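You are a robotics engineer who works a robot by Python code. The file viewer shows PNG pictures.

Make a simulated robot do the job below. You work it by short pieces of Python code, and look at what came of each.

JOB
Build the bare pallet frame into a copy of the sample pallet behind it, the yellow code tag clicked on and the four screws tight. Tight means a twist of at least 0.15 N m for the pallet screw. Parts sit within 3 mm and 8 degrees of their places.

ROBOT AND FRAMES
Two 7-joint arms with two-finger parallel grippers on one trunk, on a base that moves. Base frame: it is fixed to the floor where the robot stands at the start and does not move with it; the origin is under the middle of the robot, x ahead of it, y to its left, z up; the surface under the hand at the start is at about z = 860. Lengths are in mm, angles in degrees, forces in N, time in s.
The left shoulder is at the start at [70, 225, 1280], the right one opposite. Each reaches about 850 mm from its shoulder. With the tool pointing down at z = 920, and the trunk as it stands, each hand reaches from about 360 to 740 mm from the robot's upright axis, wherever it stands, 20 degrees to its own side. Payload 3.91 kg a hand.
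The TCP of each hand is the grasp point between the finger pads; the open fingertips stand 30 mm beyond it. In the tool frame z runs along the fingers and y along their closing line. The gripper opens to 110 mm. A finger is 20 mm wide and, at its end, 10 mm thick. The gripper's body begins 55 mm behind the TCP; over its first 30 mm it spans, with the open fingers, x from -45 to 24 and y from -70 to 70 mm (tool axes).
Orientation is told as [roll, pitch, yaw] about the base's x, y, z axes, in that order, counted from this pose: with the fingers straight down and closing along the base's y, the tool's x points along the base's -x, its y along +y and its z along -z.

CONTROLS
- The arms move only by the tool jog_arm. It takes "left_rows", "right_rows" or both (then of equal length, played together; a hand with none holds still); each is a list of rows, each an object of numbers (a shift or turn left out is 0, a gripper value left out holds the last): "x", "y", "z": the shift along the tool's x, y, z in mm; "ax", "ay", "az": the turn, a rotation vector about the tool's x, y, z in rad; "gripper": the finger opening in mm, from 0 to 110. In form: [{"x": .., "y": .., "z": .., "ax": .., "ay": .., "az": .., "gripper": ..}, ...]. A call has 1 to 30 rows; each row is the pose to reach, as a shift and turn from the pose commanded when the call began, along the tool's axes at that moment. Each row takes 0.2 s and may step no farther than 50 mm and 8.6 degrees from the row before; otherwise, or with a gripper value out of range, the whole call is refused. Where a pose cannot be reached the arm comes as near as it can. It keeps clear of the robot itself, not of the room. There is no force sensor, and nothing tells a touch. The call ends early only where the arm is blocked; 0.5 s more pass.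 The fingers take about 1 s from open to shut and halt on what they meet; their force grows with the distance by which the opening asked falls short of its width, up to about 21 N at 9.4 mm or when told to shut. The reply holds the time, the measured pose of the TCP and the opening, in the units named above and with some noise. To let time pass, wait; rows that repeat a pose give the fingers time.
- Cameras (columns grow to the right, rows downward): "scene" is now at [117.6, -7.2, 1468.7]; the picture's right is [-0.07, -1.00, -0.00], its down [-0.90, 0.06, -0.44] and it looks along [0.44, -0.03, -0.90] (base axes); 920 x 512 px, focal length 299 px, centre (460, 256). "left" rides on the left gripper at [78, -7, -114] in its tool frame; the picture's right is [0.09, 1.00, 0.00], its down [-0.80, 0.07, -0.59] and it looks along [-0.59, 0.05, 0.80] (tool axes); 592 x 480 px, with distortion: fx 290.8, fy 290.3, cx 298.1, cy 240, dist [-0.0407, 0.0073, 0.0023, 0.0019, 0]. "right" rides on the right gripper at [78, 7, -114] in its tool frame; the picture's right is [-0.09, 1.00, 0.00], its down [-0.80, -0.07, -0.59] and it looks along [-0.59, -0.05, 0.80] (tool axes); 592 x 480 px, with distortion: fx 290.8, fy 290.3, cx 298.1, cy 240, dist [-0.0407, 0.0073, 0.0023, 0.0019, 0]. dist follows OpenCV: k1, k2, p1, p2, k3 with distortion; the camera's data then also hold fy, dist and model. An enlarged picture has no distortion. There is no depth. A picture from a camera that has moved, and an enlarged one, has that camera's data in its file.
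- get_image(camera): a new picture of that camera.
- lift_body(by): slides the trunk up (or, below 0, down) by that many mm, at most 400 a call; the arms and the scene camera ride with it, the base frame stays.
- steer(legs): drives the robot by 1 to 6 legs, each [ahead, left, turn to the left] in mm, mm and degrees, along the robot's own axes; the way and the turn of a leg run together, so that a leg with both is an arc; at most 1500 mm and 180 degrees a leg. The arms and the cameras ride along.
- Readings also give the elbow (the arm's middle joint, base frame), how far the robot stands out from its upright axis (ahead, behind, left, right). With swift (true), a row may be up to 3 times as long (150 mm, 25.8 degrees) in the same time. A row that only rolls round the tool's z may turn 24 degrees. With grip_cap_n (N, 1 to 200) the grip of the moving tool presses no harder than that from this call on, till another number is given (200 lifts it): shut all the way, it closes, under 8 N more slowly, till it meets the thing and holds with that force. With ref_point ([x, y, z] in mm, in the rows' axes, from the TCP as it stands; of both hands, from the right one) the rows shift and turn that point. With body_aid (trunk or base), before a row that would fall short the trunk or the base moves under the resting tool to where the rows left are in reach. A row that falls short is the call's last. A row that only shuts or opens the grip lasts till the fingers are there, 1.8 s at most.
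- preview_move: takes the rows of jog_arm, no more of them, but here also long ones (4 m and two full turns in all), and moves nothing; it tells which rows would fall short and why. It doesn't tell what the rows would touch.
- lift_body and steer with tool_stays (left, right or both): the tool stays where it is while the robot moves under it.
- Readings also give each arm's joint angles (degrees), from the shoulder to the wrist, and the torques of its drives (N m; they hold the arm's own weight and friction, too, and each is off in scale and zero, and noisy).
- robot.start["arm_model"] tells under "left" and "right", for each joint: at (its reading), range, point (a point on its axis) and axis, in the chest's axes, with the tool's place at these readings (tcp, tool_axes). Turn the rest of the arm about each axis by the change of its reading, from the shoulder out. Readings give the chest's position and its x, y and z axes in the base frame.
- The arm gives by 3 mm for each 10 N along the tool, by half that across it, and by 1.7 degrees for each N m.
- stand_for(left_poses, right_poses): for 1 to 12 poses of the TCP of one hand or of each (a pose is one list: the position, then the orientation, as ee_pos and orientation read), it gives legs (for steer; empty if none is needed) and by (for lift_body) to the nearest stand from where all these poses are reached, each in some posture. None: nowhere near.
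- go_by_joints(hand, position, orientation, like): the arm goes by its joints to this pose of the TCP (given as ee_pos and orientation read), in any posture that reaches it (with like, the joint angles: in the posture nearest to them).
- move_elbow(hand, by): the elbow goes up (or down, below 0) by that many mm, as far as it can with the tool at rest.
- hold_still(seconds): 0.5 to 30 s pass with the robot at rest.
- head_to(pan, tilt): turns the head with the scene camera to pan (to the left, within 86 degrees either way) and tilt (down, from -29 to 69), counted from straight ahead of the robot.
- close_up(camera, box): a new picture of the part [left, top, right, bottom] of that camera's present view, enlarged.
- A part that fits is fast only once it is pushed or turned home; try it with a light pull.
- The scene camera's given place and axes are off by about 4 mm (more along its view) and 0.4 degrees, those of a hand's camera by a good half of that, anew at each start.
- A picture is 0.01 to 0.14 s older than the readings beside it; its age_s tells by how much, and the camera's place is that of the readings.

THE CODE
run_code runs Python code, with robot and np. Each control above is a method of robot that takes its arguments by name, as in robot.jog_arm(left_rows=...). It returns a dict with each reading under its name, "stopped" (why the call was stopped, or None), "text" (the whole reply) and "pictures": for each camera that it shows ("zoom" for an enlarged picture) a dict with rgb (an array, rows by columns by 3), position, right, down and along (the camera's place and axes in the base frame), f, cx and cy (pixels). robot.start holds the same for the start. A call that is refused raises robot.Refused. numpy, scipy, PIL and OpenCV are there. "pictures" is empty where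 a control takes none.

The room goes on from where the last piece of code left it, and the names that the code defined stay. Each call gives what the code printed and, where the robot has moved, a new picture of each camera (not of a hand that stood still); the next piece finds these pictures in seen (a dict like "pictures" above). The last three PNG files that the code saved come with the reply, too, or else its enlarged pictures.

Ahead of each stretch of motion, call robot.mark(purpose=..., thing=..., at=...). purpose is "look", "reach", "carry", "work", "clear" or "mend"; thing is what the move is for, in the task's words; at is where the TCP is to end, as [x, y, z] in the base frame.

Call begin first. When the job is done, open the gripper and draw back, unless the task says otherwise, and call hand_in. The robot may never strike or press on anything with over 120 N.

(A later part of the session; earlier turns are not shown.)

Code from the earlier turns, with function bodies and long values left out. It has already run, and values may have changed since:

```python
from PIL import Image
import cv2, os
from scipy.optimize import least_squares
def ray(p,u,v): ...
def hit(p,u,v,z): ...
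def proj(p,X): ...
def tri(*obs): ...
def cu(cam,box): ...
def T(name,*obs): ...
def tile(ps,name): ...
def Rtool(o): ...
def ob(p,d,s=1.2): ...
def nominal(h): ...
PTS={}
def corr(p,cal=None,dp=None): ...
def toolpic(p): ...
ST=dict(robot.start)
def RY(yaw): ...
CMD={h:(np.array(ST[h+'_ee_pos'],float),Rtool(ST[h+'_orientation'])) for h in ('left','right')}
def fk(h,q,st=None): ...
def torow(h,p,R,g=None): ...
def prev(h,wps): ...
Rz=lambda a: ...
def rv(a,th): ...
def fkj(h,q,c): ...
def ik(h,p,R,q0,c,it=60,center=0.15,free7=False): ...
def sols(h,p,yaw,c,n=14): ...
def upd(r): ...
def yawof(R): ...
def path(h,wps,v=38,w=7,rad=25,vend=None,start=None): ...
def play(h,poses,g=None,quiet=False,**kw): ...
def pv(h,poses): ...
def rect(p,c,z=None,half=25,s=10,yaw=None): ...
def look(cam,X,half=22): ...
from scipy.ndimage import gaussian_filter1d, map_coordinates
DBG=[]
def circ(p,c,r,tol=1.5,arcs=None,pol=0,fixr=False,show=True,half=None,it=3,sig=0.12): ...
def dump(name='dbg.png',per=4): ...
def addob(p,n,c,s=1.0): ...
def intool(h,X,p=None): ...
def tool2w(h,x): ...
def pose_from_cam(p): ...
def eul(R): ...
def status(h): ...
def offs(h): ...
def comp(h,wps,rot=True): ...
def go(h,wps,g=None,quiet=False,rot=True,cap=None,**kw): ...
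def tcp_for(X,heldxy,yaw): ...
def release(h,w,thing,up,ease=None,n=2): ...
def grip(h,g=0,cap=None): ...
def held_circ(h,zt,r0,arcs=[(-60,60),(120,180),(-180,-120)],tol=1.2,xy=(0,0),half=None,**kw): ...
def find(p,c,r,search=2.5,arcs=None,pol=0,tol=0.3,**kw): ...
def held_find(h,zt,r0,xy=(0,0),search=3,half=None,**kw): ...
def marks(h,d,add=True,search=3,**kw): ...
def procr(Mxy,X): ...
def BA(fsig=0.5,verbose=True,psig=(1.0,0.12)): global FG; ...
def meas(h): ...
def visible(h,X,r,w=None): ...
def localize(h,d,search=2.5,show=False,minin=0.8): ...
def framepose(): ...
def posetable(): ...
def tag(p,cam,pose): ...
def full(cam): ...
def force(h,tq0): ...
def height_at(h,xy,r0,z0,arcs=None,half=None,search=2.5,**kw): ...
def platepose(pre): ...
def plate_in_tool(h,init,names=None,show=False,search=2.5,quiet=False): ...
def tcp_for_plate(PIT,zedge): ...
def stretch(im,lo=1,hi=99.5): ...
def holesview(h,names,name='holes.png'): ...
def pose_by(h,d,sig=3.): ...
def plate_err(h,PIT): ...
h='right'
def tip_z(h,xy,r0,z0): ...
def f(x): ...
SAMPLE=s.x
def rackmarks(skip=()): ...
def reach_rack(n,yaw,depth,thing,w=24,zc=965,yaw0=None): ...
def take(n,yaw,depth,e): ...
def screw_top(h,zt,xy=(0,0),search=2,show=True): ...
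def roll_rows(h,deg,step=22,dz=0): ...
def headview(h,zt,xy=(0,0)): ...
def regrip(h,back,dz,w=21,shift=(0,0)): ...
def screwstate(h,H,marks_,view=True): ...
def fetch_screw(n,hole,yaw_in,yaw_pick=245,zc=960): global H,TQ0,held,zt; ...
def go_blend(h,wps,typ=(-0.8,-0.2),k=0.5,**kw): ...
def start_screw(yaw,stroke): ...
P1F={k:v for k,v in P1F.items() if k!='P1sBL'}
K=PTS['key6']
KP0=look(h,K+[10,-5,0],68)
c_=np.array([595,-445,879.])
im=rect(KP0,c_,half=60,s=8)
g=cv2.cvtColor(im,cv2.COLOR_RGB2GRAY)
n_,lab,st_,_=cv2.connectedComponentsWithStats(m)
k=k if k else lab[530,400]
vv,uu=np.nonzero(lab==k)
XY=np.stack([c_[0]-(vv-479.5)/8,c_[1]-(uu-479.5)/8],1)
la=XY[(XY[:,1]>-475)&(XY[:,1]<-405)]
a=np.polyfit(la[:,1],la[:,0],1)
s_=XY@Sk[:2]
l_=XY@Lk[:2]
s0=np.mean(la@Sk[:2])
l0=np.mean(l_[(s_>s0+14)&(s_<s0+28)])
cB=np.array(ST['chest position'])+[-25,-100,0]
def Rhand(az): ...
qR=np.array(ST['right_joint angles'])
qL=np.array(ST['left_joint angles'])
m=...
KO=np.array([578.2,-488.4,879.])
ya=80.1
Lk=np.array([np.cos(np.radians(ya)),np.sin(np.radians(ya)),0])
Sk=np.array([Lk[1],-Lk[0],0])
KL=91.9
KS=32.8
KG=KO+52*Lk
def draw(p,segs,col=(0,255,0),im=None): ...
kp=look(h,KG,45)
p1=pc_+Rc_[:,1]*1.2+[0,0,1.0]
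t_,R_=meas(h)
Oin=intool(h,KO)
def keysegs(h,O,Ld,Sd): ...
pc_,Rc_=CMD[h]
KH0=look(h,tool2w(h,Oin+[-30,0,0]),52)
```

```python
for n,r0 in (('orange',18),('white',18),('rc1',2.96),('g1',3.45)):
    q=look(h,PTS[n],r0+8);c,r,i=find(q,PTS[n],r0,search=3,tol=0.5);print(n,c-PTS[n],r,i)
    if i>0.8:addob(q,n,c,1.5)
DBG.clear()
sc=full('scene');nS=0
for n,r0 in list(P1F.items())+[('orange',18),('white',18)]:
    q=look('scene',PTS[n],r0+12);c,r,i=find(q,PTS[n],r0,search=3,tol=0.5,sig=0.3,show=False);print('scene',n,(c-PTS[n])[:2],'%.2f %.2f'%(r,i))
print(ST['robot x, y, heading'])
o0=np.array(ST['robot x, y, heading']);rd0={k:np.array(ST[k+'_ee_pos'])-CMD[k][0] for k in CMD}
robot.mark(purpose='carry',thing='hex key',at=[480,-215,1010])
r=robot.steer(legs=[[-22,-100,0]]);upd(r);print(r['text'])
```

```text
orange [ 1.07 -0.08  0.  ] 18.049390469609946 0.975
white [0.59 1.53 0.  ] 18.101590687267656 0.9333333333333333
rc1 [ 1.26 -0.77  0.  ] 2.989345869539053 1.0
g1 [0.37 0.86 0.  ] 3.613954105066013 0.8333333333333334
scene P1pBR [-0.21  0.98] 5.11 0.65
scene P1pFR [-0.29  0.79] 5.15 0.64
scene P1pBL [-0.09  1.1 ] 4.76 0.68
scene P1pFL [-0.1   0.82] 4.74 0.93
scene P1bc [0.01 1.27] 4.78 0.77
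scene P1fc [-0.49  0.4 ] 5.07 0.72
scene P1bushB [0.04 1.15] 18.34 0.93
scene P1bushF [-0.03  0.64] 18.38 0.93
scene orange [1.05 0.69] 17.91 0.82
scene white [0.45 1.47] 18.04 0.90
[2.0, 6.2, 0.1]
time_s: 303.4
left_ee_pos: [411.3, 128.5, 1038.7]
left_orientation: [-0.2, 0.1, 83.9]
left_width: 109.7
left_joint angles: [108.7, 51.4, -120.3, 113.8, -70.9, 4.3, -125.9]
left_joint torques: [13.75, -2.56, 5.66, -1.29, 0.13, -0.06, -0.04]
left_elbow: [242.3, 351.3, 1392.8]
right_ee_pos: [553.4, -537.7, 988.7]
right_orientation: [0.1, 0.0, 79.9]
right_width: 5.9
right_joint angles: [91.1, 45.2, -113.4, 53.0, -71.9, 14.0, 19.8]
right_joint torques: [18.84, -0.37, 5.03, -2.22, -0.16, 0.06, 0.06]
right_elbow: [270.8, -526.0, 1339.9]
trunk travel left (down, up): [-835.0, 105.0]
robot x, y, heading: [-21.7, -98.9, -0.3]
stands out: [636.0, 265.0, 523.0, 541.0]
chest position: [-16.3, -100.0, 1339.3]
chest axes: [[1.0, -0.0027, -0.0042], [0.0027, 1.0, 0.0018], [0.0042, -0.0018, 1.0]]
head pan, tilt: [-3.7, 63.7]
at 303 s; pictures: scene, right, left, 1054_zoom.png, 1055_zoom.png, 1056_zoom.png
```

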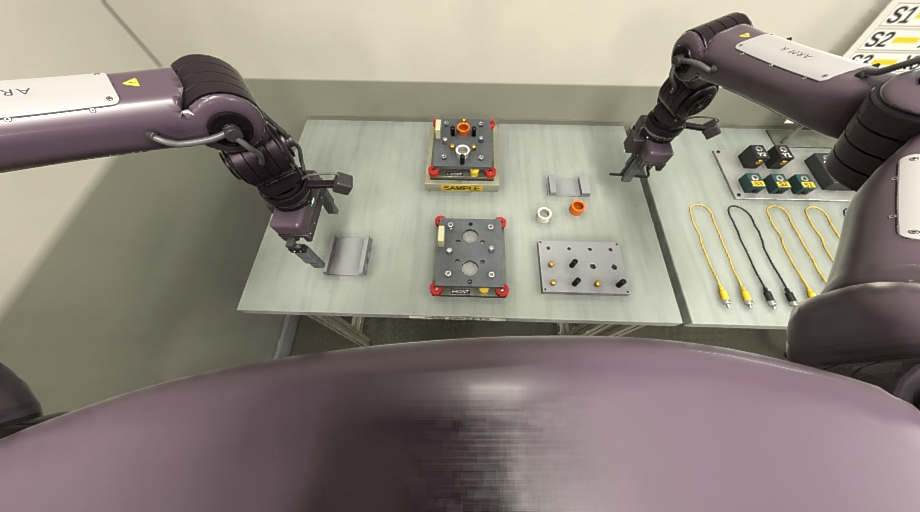

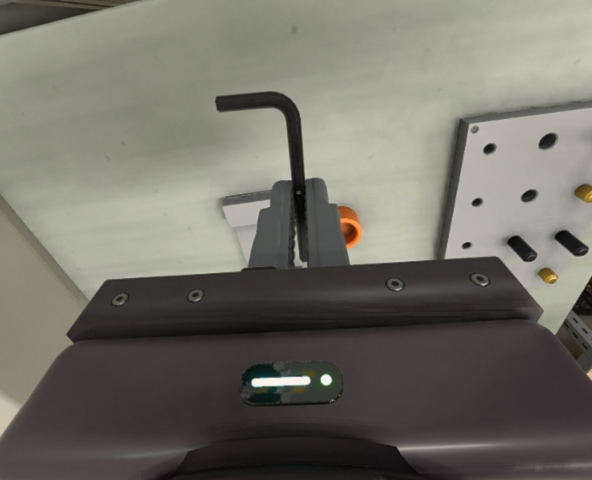

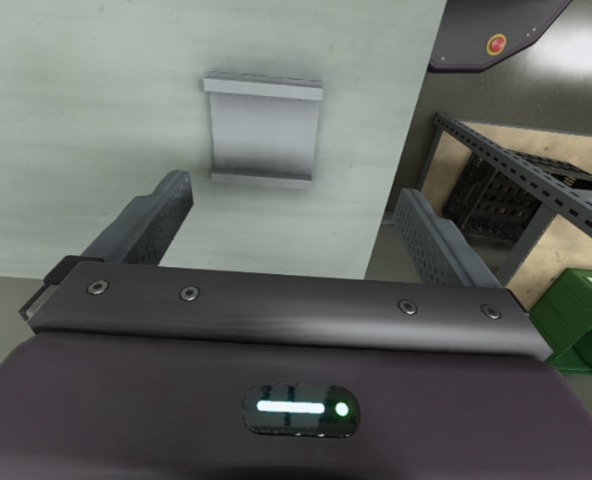

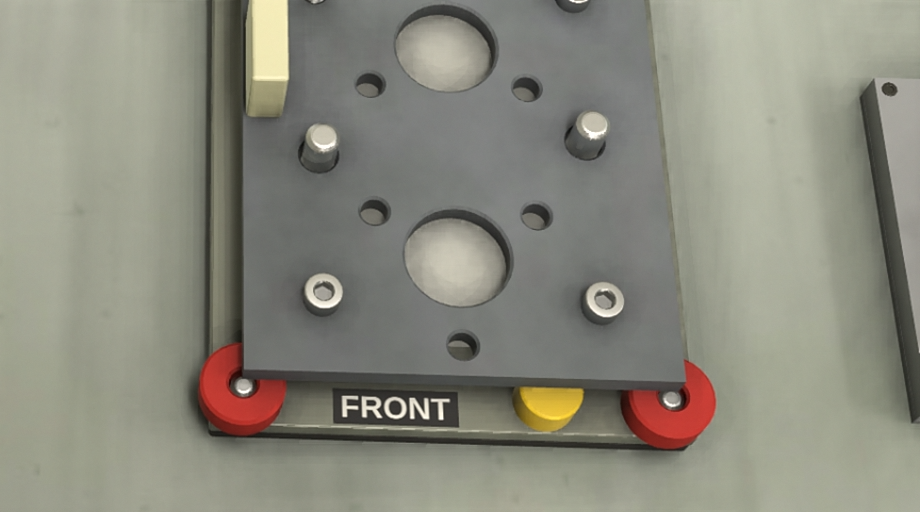

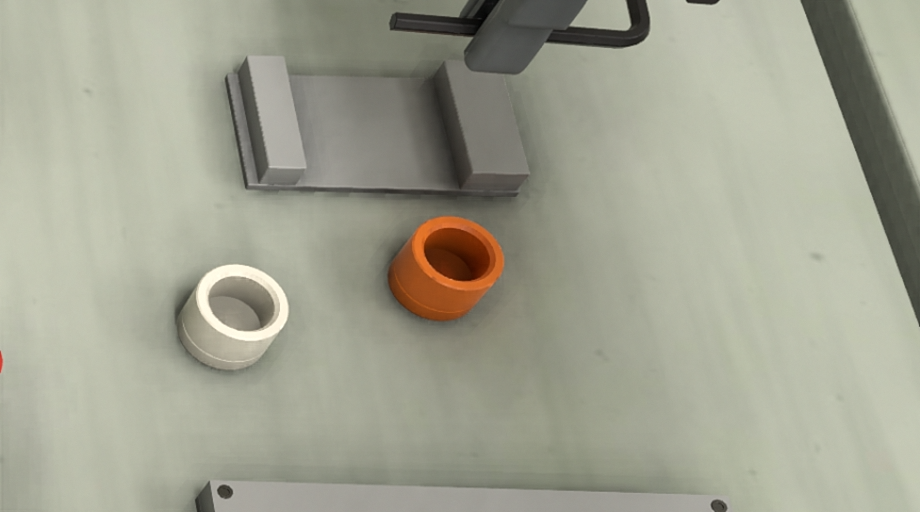

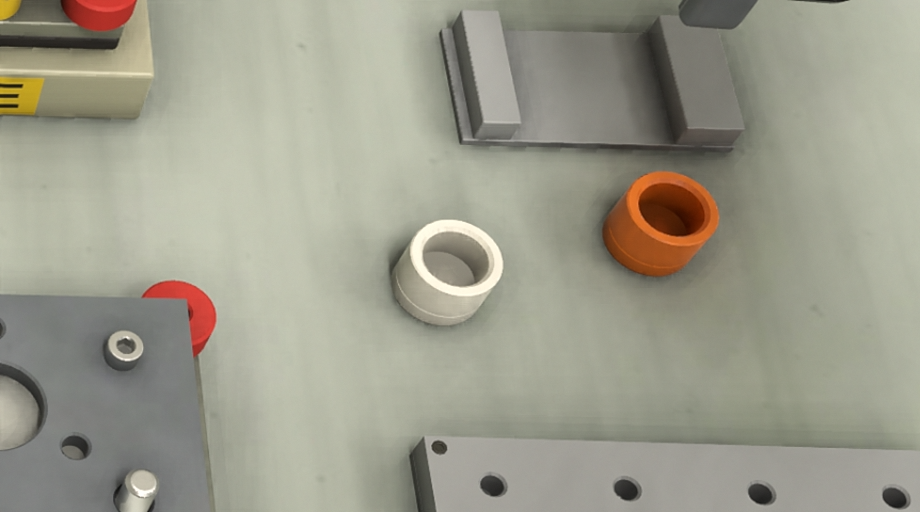

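```python
for k in CMD:CMD[k]=(np.array(ST[k+'_ee_pos'])-rd0[k],Rz(-0.15)@CMD[k][1])
status('right');status('left')
for n,r0 in [('P1bushB',18.3),('P1bushF',18.3),('orange',18),('white',18)]:
    q=look('scene',PTS[n],r0+15);c,r,i=find(q,PTS[n],r0,search=8,tol=0.5,sig=0.3,show=False);print('scene',n,(c-PTS[n])[:2],'%.2f %.2f'%(r,i))
q=look('right',PTS['rc2'],14);c,r,i=find(q,PTS['rc2'],2.96,search=6,show=False);print('rc2',c-PTS['rc2'],r,i)
AZ=50;HO=np.array([490.,-200,1060]);Rr=Rhand(AZ);prh=HO-Rr@Oin;Sw=-Rr[:,1];yl=AZ+90
psR=path('right',comp('right',[(*prh,Rr)]),v=36,w=7)
print(len(psR),pv('right',psR))
q=np.array(ST['right_joint angles']);cB=np.array(ST['chest position'])
for p,R in psR[::3]+[psR[-1]]:
    q,e,m,el=ik('right',p,R,q,cB,it=20,center=0.5);x,R_,J,Pj=fkj('right',q,cB)
    corners=np.array([[a,b,c] for a in(-45,24) for b in(-70,70) for c in(-55,-110)]+[[0,0,30],[-39,0,21],[100,0,-110]]);W=p+corners@R.T
    print(np.round(p),np.round(q),round(m),'lowest',round(W[:,2].min()),'wrist',np.round(Pj[5]),'elbow',np.round(el))
plh=HO+6*Sw+[0,0,10]
psL=path('left',comp('left',[(plh[0]-15,plh[1]+60,plh[2]+55,yl-8),(plh[0],plh[1],plh[2]+48,yl)]),v=38,rad=30);print(plh,len(psL),pv('left',psL+[(plh,RY(yl))]))
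```

```text
right t 303.4 true [ 553.3  -536.56  989.62] [ 0.1  -0.23 79.81] w 5.9 | true-cmd [0.55 0.79 0.76] [ 0.24 -0.07 -0.15] | read-cmd [ 0.65 -0.35 -0.16] 
    q [91.1, 45.2, -113.4, 53.0, -71.9, 14.0, 19.8] tq [18.84, -0.37, 5.03, -2.22, -0.16, 0.06, 0.06] chest z 1339.3 stopped None
left t 303.4 true [ 410.9   129.07 1039.28] [-0.04 -0.05 83.89] w 109.7 | true-cmd [ 1.58  2.2  -0.11] [ 0.17  0.03 -0.04] | read-cmd [ 1.98  1.63 -0.69] 
    q [108.7, 51.4, -120.3, 113.8, -70.9, 4.3, -125.9] tq [13.75, -2.56, 5.66, -1.29, 0.13, -0.06, -0.04] chest z 1339.3 stopped None
scene P1bushB [0.04 1.73] 18.34 0.92
scene P1bushF [-0.06  1.26] 18.38 0.94
scene orange [1.03 1.44] 17.87 0.92
scene white [0.51 2.18] 18.05 0.92
rc2 [0.58 1.98 0.  ] 2.9848053723441588 1.0
25 every row is in reach
[ 552. -534.  989.] [  92.   46. -116.   55.  -70.   14.   21.] 14 lowest 959 wrist [ 549. -532. 1179.] elbow [ 272. -525. 1339.]
[ 543. -496.  991.] [  92.   58. -112.   81.  -60.   -6.   19.] 24 lowest 962 wrist [ 497. -481. 1175.] elbow [ 225. -566. 1341.]
[ 533. -454.  993.] [  87.   66. -108.   99.  -47.  -23.    7.] 37 lowest 966 wrist [ 441. -437. 1159.] elbow [ 186. -590. 1327.]
[ 523. -412.  996.] [  77.   72. -106.  111.  -23.  -35.  -18.] 33 lowest 964 wrist [ 392. -407. 1134.] elbow [ 155. -603. 1312.]
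[ 513. -370.  998.] [  66.   74. -107.  115.    9.  -35.  -51.] 29 lowest 961 wrist [ 355. -388. 1102.] elbow [ 141. -605. 1294.]
[ 503. -328. 1000.] [  55.   70. -107.  113.   31.  -24.  -79.] 31 lowest 949 wrist [ 333. -379. 1069.] elbow [ 144. -599. 1269.]
[ 493. -287. 1003.] [  48.   66. -104.  108.   40.   -8.  -97.] 36 lowest 946 wrist [ 328. -374. 1039.] elbow [ 149. -589. 1244.]
[ 483. -245. 1005.] [  44.   62. -100.  103.   40.    8. -111.] 41 lowest 953 wrist [ 339. -369. 1017.] elbow [ 157. -578. 1224.]
[ 476. -217. 1006.] [  43.   59.  -98.   99.   37.   19. -121.] 45 lowest 961 wrist [ 354. -363. 1007.] elbow [ 164. -570. 1214.]
[ 476. -217. 1006.] [  40.   59.  -94.   99.   35.   19. -122.] 45 lowest 961 wrist [ 354. -363. 1007.] elbow [ 159. -570. 1210.]
[ 485.4  -196.14 1070.  ] 12 every row is in reach
at 303 s; pictures: scene, 1064_zoom.png, 1065_zoom.png, 1066_zoom.png
```

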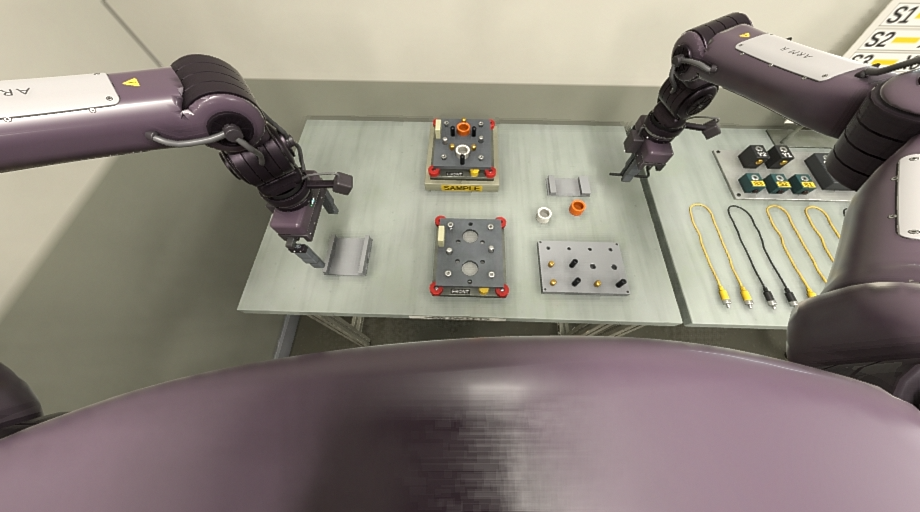

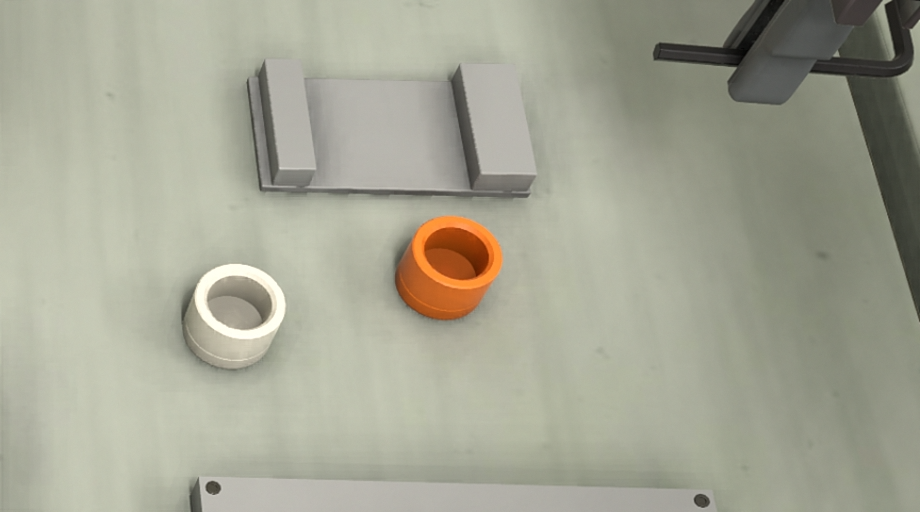

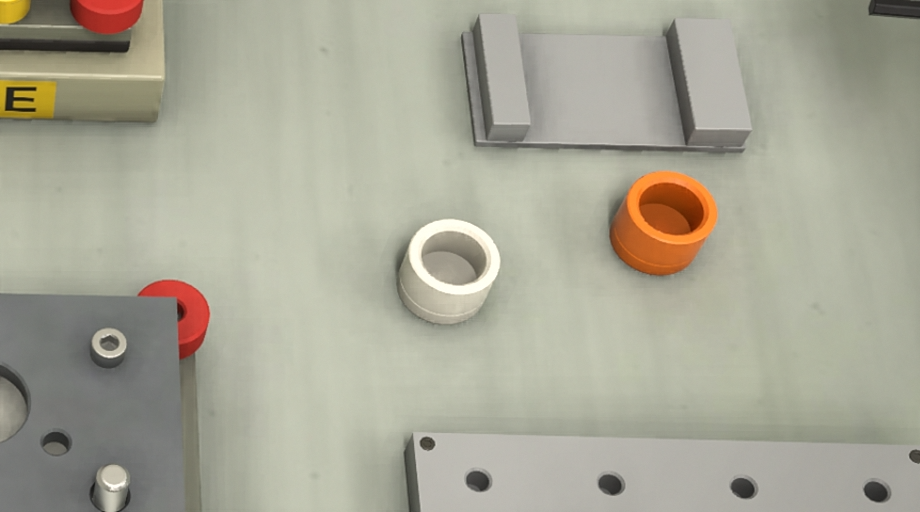

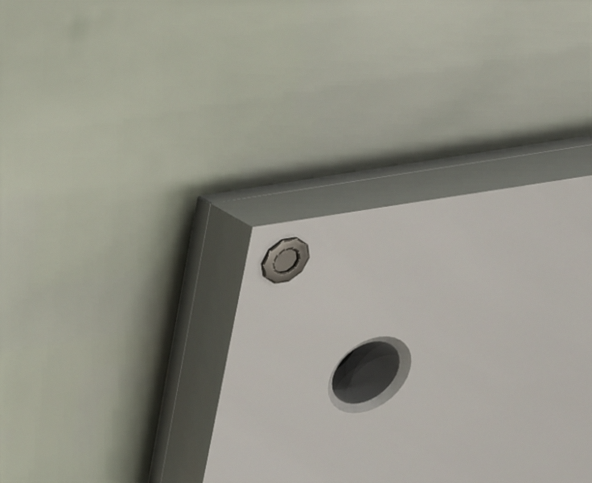

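```python
def play2(pL,pR,gL=None,gR=None):
    n=max(len(pL),len(pR));assert len(pL)==len(pR)
    gs={'left':gL or {},'right':gR or {}};ps={'left':pL,'right':pR}
    for i0 in range(0,n,30):
        rows={k+'_rows':[torow(k,p,R,gs[k].get(i0+i)) for i,(p,R) in enumerate(ps[k][i0:i0+30])] for k in ps}
        r=robot.jog_arm(**rows);upd(r)
        for k in ps:CMD[k]=tuple(a.copy() for a in ps[k][min(n,i0+30)-1])
        if r['stopped']:print('STOPPED',r['text']);break
    status('left');status('right')
psL=path('left',comp('left',[(plh[0]-15,plh[1]+60,plh[2]+55,yl-8),(plh[0],plh[1],plh[2]+48,yl)]),v=24,rad=30);print(len(psL))
n=28;pL=[CMD['left']]*(n-len(psL))+psL;pR=psR+[psR[-1]]*(n-len(psR))
robot.mark(purpose='carry',thing='hex key',at=[float(a) for a in prh])
play2(pL,pR,gL={n-len(psL):26})
segs=keysegs('right',Oin,np.array([-1.,0,0]),np.array([0,-1.,0]));Ow=segs[0][0];print('O',Ow,'in left tool',intool('left',Ow),intool('left',segs[0][1]),intool('left',segs[1][1]))
a=look('left',Ow+[0,0,-20],50);b=look('right',tool2w('right',Oin+[-25,0,0]),55)
tile([draw(a,segs),draw(b,segs)],'k.png')
s_=look('scene',Ow+[0,0,-30],80);Image.fromarray(draw(s_,segs)).save('s.png')
```

```text
17
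left t 309.5 true [ 483.74 -195.01 1117.54] [ -0.     0.05 140.06] w 26.2 | true-cmd [-0.08  3.34 -0.57] [ 0.15 -0.01  0.02] | read-cmd [ 0.38  3.14 -0.91] 
    q [111.2, -11.0, -113.7, 66.0, -72.4, 29.8, -52.5] tq [18.8, 4.31, 4.84, -3.96, 0.13, -0.21, 0.08] chest z 1339.1 stopped None
right t 309.5 true [ 475.63 -216.04 1008.17] [   3.11   89.48 -126.74] w 5.9 | true-cmd [-0.22  0.97  1.85] [-0.17  0.24  0.  ] | read-cmd [0.65 0.5  1.38] 
    q [61.9, 55.2, -123.7, 98.5, 50.0, 12.6, -113.7] tq [12.02, 3.99, 5.45, 3.53, 1.97, 0.6, 0.03] chest z 1339.1 stopped None
O [ 489.48 -199.41 1060.9 ] in left tool [ 7.18 -0.3  56.64] [  7.15   0.53 148.54] [-25.62  -0.25  56.63]
at 309 s; pictures: scene, right, left, k.png, s.png
```

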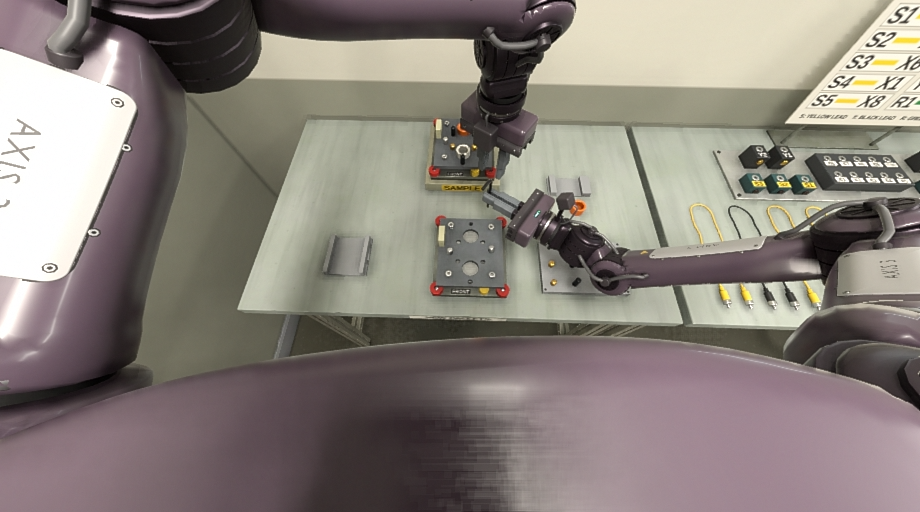

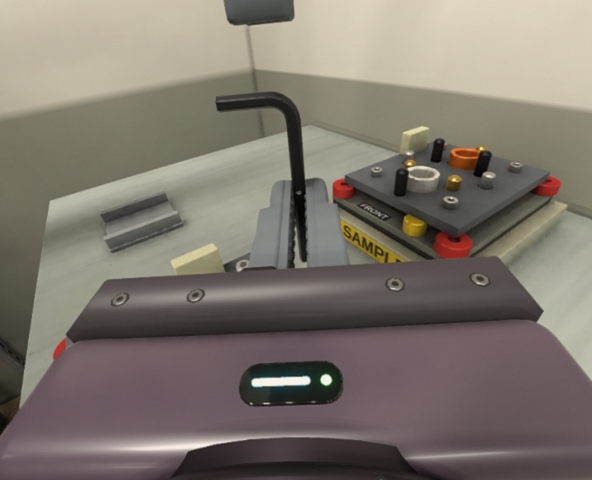

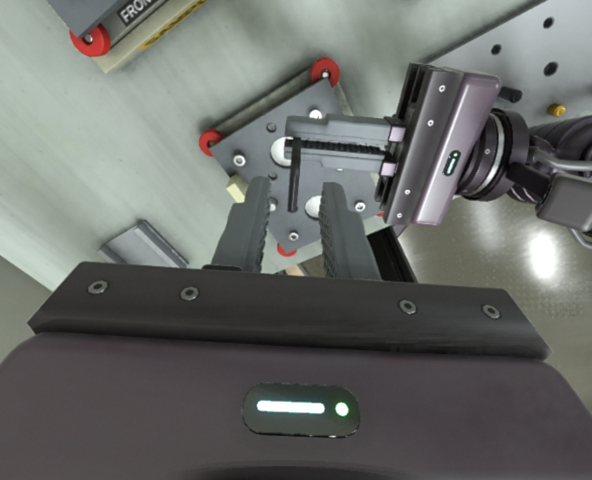

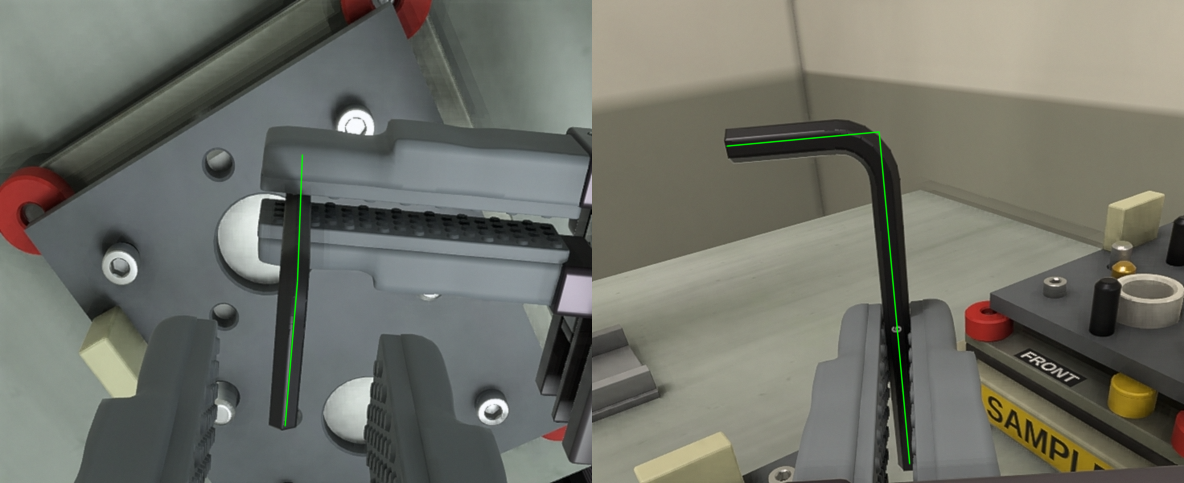

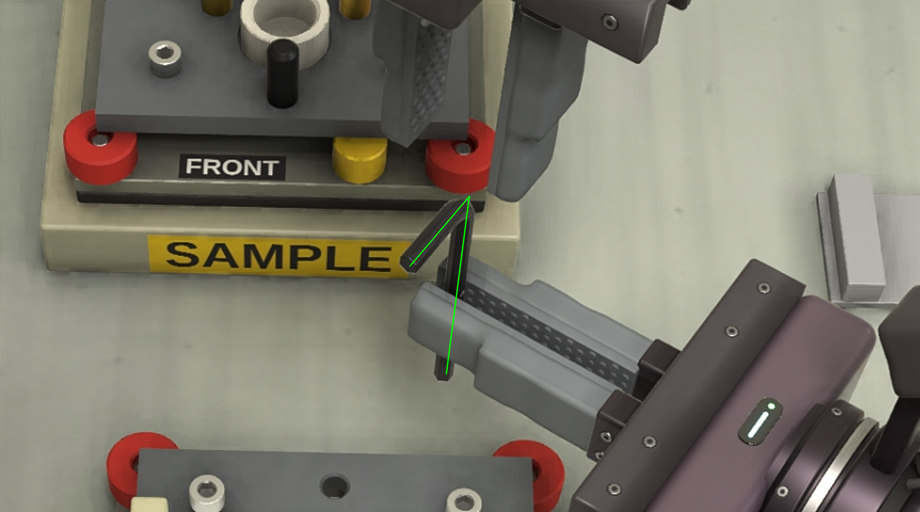

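```python
SP=look('right',np.array([SAMPLE[0],SAMPLE[1],935.]),105);Image.fromarray(cv2.resize(SP['rgb'],None,fx=1.6,fy=1.6,interpolation=cv2.INTER_CUBIC)).save('sample.png')
h='left';t_,R_=meas(h);Oc=Ow+R_[:,1]*-0.8
tl=Oc-RY(yl)@[6,0,10]
robot.mark(purpose='reach',thing='hex key',at=[float(a) for a in tl])
go(h,[(*tl,yl)],v=12)
segs=keysegs('right',Oin,np.array([-1.,0,0]),np.array([0,-1.,0]));Ow=segs[0][0];print('in left tool',intool('left',Ow),intool('left',segs[0][1]),intool('left',segs[1][1]))
fs=[(tool2w('left',[a,s*13,30]),tool2w('left',[b,s*13,c])) for s in(1,) for a,b,c in((-10,10,30),(10,10,0),(-10,-10,0))]
a=look('left',Ow+[0,0,-10],30);b=look('right',tool2w('right',Oin+[-8,-8,0]),32)
tile([draw(a,segs),draw(b,fs,(255,255,0),draw(b,segs))],'k.png')
```

```text
left t 311.0 true [ 485.38 -195.42 1071.6 ] [ -0.1    0.21 140.09] w 26.2 | true-cmd [-0.1   2.85  0.13] [ 0.09 -0.23  0.1 ] | read-cmd [ 0.62  2.37 -1.07] 
    q [106.1, -11.6, -116.2, 65.0, -69.0, 26.1, -51.9] tq [17.92, 2.95, 4.53, -3.58, 0.15, -0.17, 0.04] chest z 1339.1 stopped None
in left tool [ 5.87  0.67 10.76] [  5.57   1.65 102.66] [-26.93   0.7   10.66]
at 311 s; pictures: scene, left, sample.png, k.png
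```

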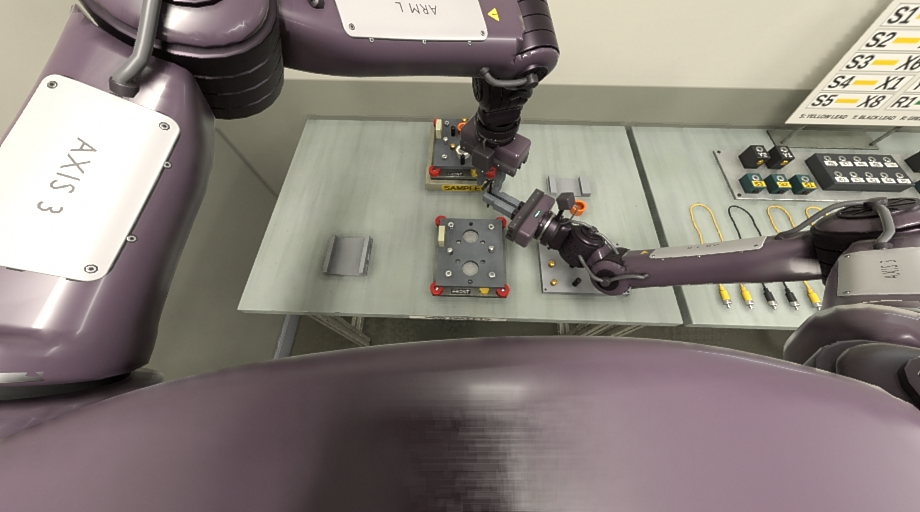

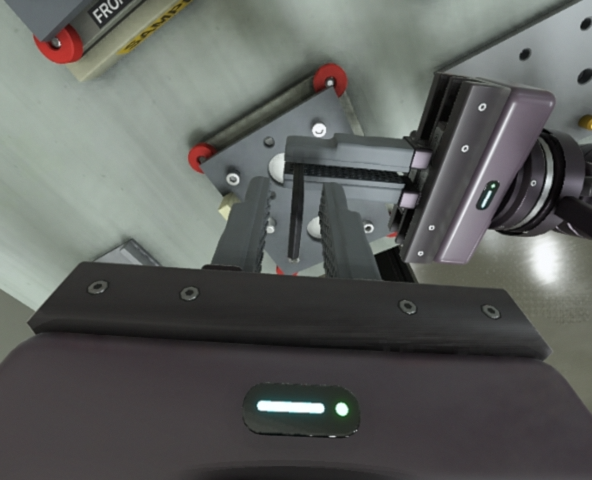

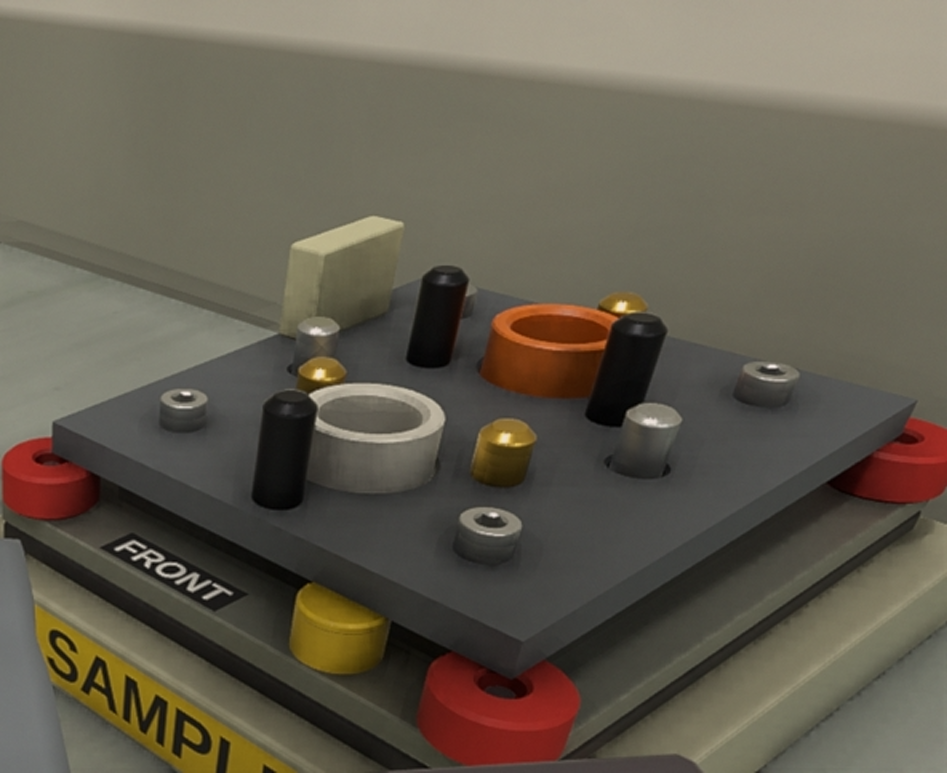

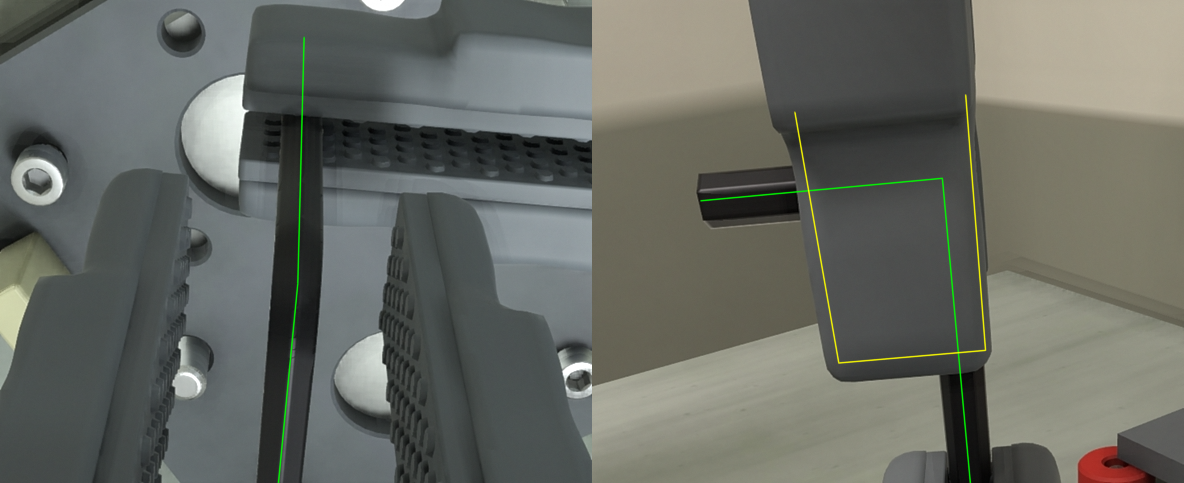

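```python
grip('left');print(ST['left_width'])
HAND_L=tuple(a.copy() for a in meas('left'));HAND_R=tuple(a.copy() for a in meas('right'));HCMD={k:tuple(a.copy() for a in CMD[k]) for k in CMD}
OinL=intool('left',tool2w('right',Oin));print('O in left',OinL)
pc_,Rc_=CMD['right'];pw=pc_-Rc_[:,2]*160
robot.mark(purpose='clear',thing='hex key',at=[float(a) for a in pw])
play('right',[(pc_,Rc_)]+path('right',[(*pw,Rc_)],v=28),g={0:60})
status('left')
Ol=np.array([5.9,0,10.7]);segs=keysegs('left',Ol,np.array([0,0,1.]),np.array([-1.,0,0]))
fs=[(tool2w('left',[a,13.3,30]),tool2w('left',[b,13.3,c])) for a,b,c in((-10,10,30),(10,10,10),(-10,-10,10))]
a=look('left',tool2w('left',[6,0,70]),30);b=look('right',tool2w('left',[0,0,55]),62)
tile([draw(a,segs),draw(b,fs,(255,255,0),draw(b,segs))],'k.png')
b2=look('right',segs[0][1],14);a2=look('left',segs[0][1],14);tile([stretch(a2['rgb']),stretch(b2['rgb'])],'k2.png')
```

```text
5.4
O in left [ 5.67  1.17 10.84]
right t 315.2 true [ 373.27 -339.44 1007.77] [ -17.55   89.61 -147.57] w 59.5 | true-cmd [-0.05  0.39  0.8 ] [ 0.03  0.26 -0.17] | read-cmd [0.48 0.33 0.33] 
    q [51.6, 78.2, -122.7, 105.7, 54.0, 32.2, -116.6] tq [6.08, 7.23, 3.54, 3.59, 1.77, 0.63, 0.01] chest z 1339.6 stopped None
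left t 315.2 true [ 486.8  -195.2  1071.97] [  0.01  -0.06 139.96] w 5.3 | true-cmd [1.33 3.08 0.5 ] [ 0.18  0.04 -0.03] | read-cmd [ 1.82  2.27 -0.17] 
    q [105.9, -11.7, -116.4, 64.4, -69.0, 26.5, -52.4] tq [18.13, 3.26, 4.57, -3.65, 0.07, -0.14, 0.06] chest z 1339.6 stopped None
at 315 s; pictures: scene, right, left, k.png, k2.png
```

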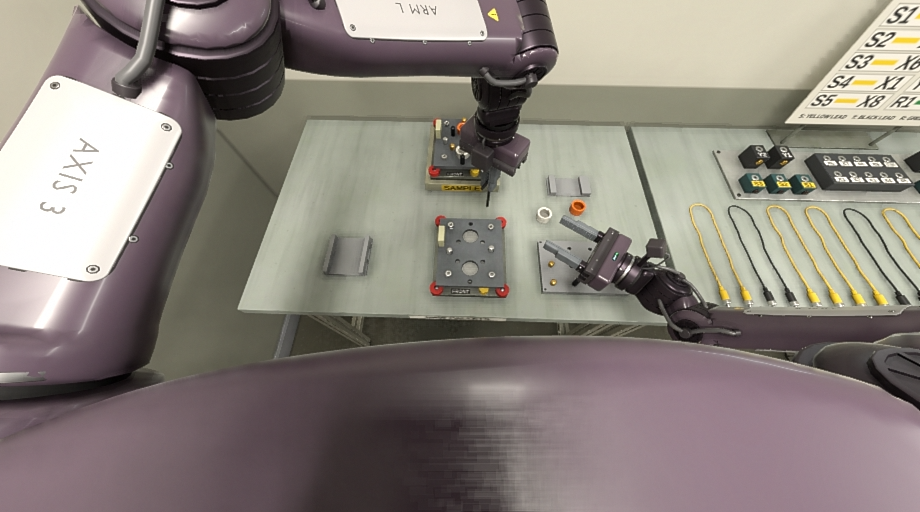

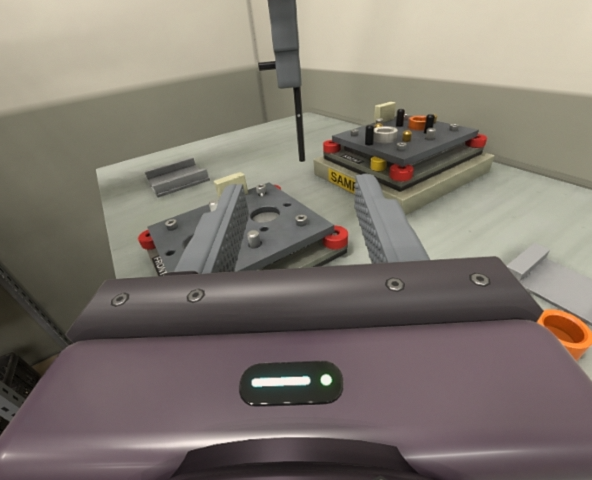

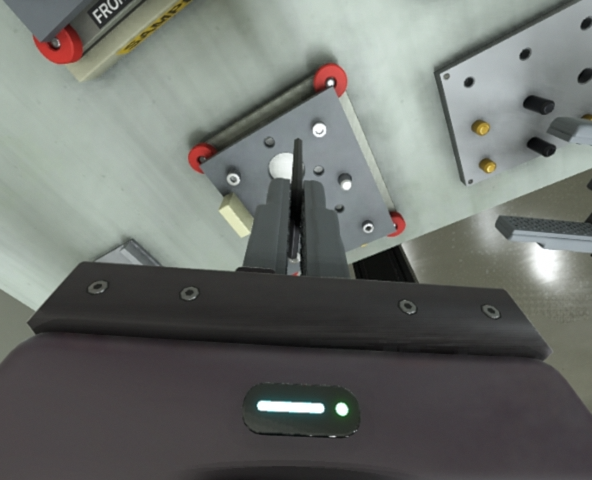

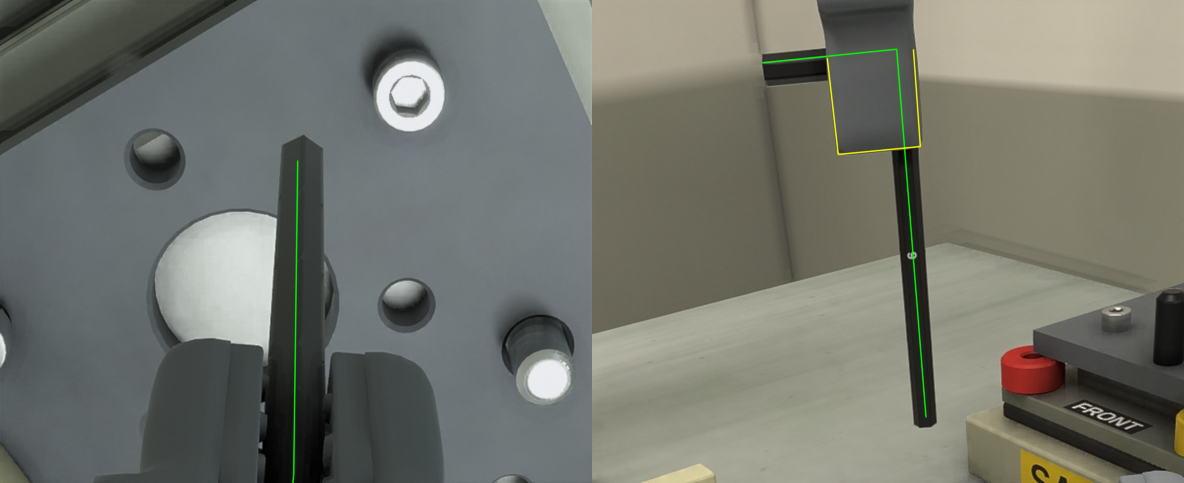

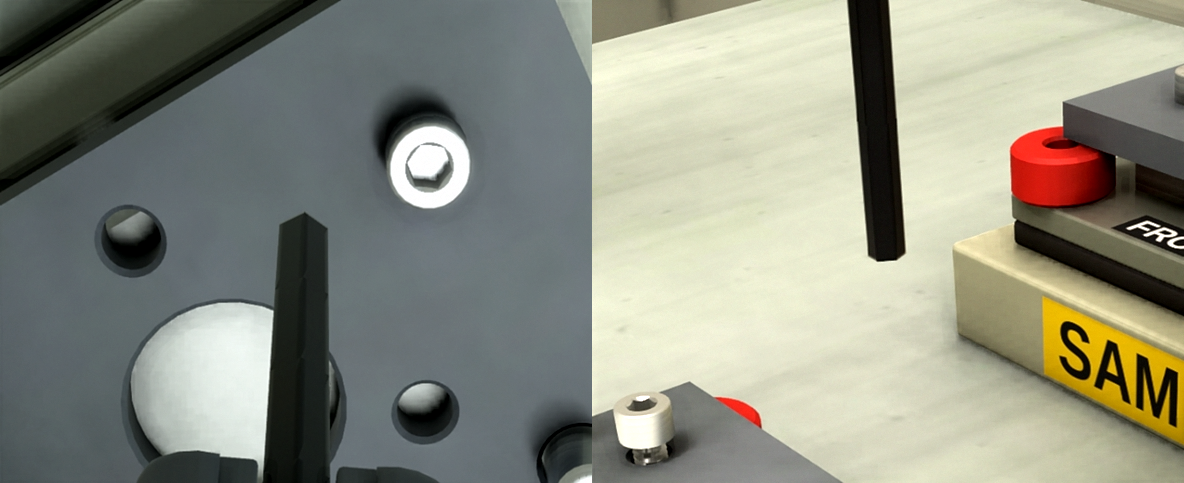

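```python
def f(x):
    c=x[:3];rk=x[3];P_=lambda a:tool2w('left',c+rk*np.array([np.cos(np.radians(a+x[4])),np.sin(np.radians(a+x[4])),0]))
    qa,qb=corr(a2),corr(b2)
    return np.r_[proj(qa,P_(0))-[304,212],proj(qa,P_(-60))-[280,224],proj(qa,P_(60))-[327,227],0.3*(proj(qb,P_(180))-[276,256]),0.3*(proj(qb,P_(0))-[312,253]),0.3*(proj(qb,P_(120))-[286,261]),0.3*(proj(qb,P_(60))-[305,260])]
s=least_squares(f,[5.9,0,103,3.3,0]);print(s.x,s.fun);KT=s.x[:3].copy()
h='left'
localize(h,P1F)
SH={'BR':PTS['P1sBR']+[0,0,9],'FR':PTS['P1sFR']+[0,0,9.3],'FL':PTS['P1sFL']+[0,0,9.4],'BL':PTS['P1sBL']+[0,0,13.4]}
def socket(h,n,show=True,search=1.5):
    """centre of the head (on its level) and the direction of a corner of the socket, degrees mod 60"""
    X=SH[n];q=look(h,X,10);c,r,i=find(q,X,3.72,search=search,show=False,tol=0.25,fixr=True)
    qq=corr(q);img=np.log(q['rgb'].astype(np.float32).mean(2)+20);best=[]
    d=c[:2]-qq['position'][:2];d/=np.linalg.norm(d)
    ths=np.arange(0,60,1.);sc=[]
    for th in ths:
        tot=0
        for k in range(6):
            a=np.radians(th+30+60*k);nrm=np.array([np.cos(a),np.sin(a),0]);tn=np.array([-nrm[1],nrm[0],0]);u=np.linspace(-1.4,1.4,9)[:,None]
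            zz=-(3.72-np.hypot(3.08,u))*np.array([0,0,1.])
            v=[map_coordinates(img,proj(qq,c+nrm*(3.08+o)+tn*u+zz)[:,::-1].T,order=1,mode='nearest') for o in(-0.14,0.14)]
            tot+=np.sqrt(np.abs(v[1]-v[0])).mean()
        sc.append(tot)
    sc=gaussian_filter1d(np.array(sc),2,mode='wrap');th=ths[sc.argmax()]
    if show:
        im=stretch(rect(q,c,half=7.5,s=20)).copy()
        for k in range(6):
            a=np.radians(th+60*k);cv2.circle(im,(int(round(149.5-3.6*20*np.sin(a))),int(round(149.5-3.6*20*np.cos(a)))),2,(0,255,0),-1)
        DBG.append(im)
    print(n,'socket at',(c-X)[:2],'corner %.0f'%th,'inl %.2f contrast %.2f'%(i,sc.max()/sc.min()));return c,th
HX={}
for n in ('BR','BL','FR'):HX[n]=socket('left',n)
full('scene')
for n in SH:socket('scene',n,search=2.5)
dump()
```

```text
[  5.73   0.66 104.36   3.36  -1.49] [ 0.22 -0.12 -0.07  0.17 -0.17  0.08  0.11  0.08  0.49 -0.05  0.06  0.17 -0.   -0.05]
localize l143 ['P1pBR', 'P1bc'] [-0.66 -0.29 -0.15 -0.03  0.05 -0.02] max res 1.0 px
BR socket at [ 0.17 -0.23] corner 47 inl 0.96 contrast 1.46
BL socket at [-0.04  0.25] corner 29 inl 0.81 contrast 1.58
FR socket at [-0.4  -0.44] corner 40 inl 0.89 contrast 1.49
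BR socket at [-0.03  1.07] corner 52 inl 0.76 contrast 1.14
FR socket at [0.13 0.76] corner 37 inl 0.89 contrast 1.26
FL socket at [-0.19  0.87] corner 51 inl 0.77 contrast 1.17
BL socket at [-0.1   1.12] corner 32 inl 0.83 contrast 1.13
at 315 s; pictures: dbg.png
```

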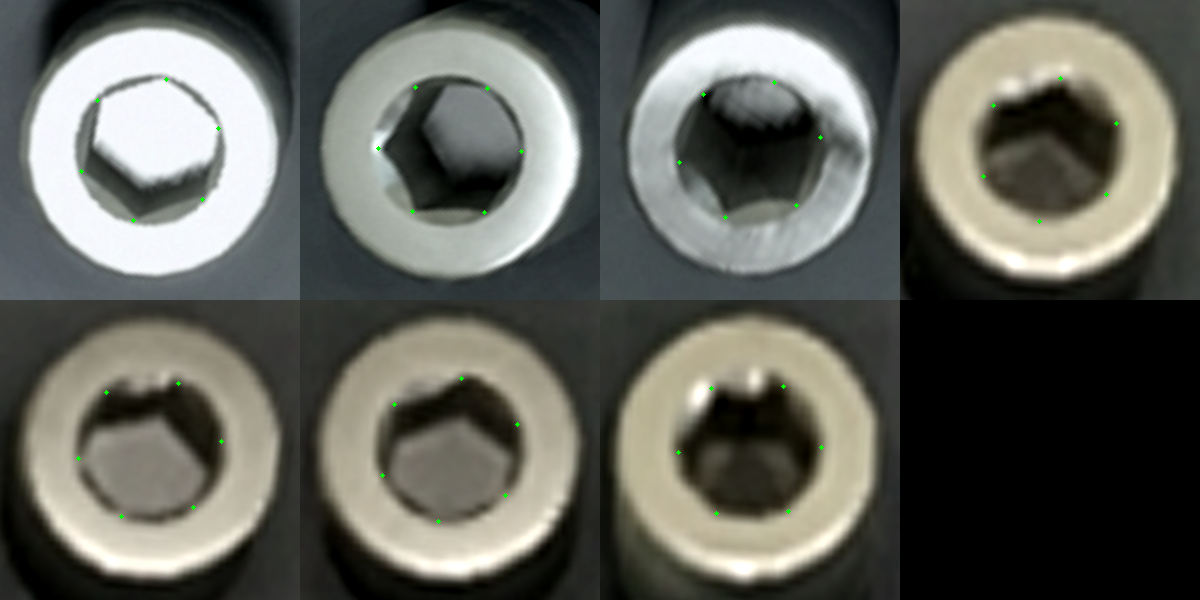

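```python
RK=3.36
def tipfit(show=True,search=2.5):
    """x,y of the key's tip in the left tool, at the known length"""
    q=look('left',tool2w('left',KT),10);qq=corr(q);img=np.log(cv2.GaussianBlur(q['rgb'].astype(np.float32).mean(2),(0,0),0.8)+15);t_,R_=meas('left')
    V=[RK*np.array([np.cos(np.radians(a)),np.sin(np.radians(a)),0]) for a in(-60,0,60)];P_=[];N_=[]
    for i,an in((0,-30),(1,30)):
        for u in np.linspace(0.1,0.9,7):P_.append(V[i]+u*(V[i+1]-V[i]));N_.append([np.cos(np.radians(an)),np.sin(np.radians(an)),0])
    for i,s_ in((0,-1),(2,1)):
        for z in np.linspace(0.5,10,6):P_.append(V[i]-[0,0,z]);N_.append([0,s_,0])
    P_=np.array(P_);N_=np.array(N_);g=np.arange(-search,search+.01,0.05);D=np.stack(np.meshgrid(g,g,[0],indexing='ij'),-1).reshape(-1,1,3)
    def val(o):
        uv=proj(qq,(t_+(KT+D+P_+o*N_)@R_.T).reshape(-1,3));return map_coordinates(img,[uv[:,1],uv[:,0]],order=1,mode='nearest').reshape(len(D),-1)
    d=val(0.15)-val(-0.15);S=(np.sign(d)*np.sqrt(np.abs(d))).mean(1);x=KT+D[S.argmax(),0]
    if show:
        im=stretch(q['rgb']).copy()
        for p_ in P_:cv2.circle(im,tuple(int(round(v)) for v in proj(qq,tool2w('left',x+p_))),1,(0,255,0),-1)
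        DBG.append(im[120:360,176:416])
    print('tip in tool',x,'score %.2f'%S.max());return x
def headfit(n,cam='left',show=True,arcs=[(-150,-50),(50,150)]):
    X=SH[n]-[0,0,0.5];q=look(cam,X,10);c,r,i=find(q,X,6.45,search=2.5,arcs=arcs,show=show,fixr=True);print(cam,'head off',(c-X)[:2],'inl %.2f'%i);return c+[0,0,0.5]
def tip_pose(X,yaw):return (*(np.array(X)-RY(yaw)@KT),yaw)
def sideview(n,name='side.png'):
    b=look('right',SH[n]+[0,0,3],12);a=look('left',SH[n],10);tile([stretch(a['rgb']),stretch(b['rgb'])],name);return a,b
n='BR';yw=47+120.
robot.mark(purpose='work',thing='screw',at=[float(a) for a in tip_pose(SH[n]-[0,0,4],yw)[:3]])
go(h,[tip_pose(SH[n]+[0,0,25],yw),tip_pose(SH[n]+[0,0,4.5],yw)],v=14,w=7,rad=10,quiet=True)
localize(h,P1F);status(h);KT=tipfit();c=headfit(n);print('err',tool2w(h,KT)-c)
sideview(n);dump()
```

```text
localize l144 ['P1pBL', 'P1pFL', 'P1bc', 'P1bushB'] [-0.75 -0.3  -0.2  -0.02  0.04 -0.11] max res 1.3 px
left t 317.0 true [ 467.26 -209.22 1017.54] [  0.25  -0.29 167.06] w 5.3 | true-cmd [ 0.95  2.68 -0.46] [-0.03  0.43  0.02] | read-cmd [ 2.09  2.6  -0.9 ] 
    q [96.6, -13.0, -113.3, 62.1, -70.3, 17.1, -25.9] tq [18.71, 1.28, 4.84, -2.22, 0.12, -0.2, 0.08] chest z 1339.6 stopped None
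tip in tool [  5.78   0.46 104.36] score 0.77
left head off [0.25 0.02] inl 0.72
err [-0.41 -0.23  3.63]
at 317 s; pictures: scene, left, side.png, dbg.png
```

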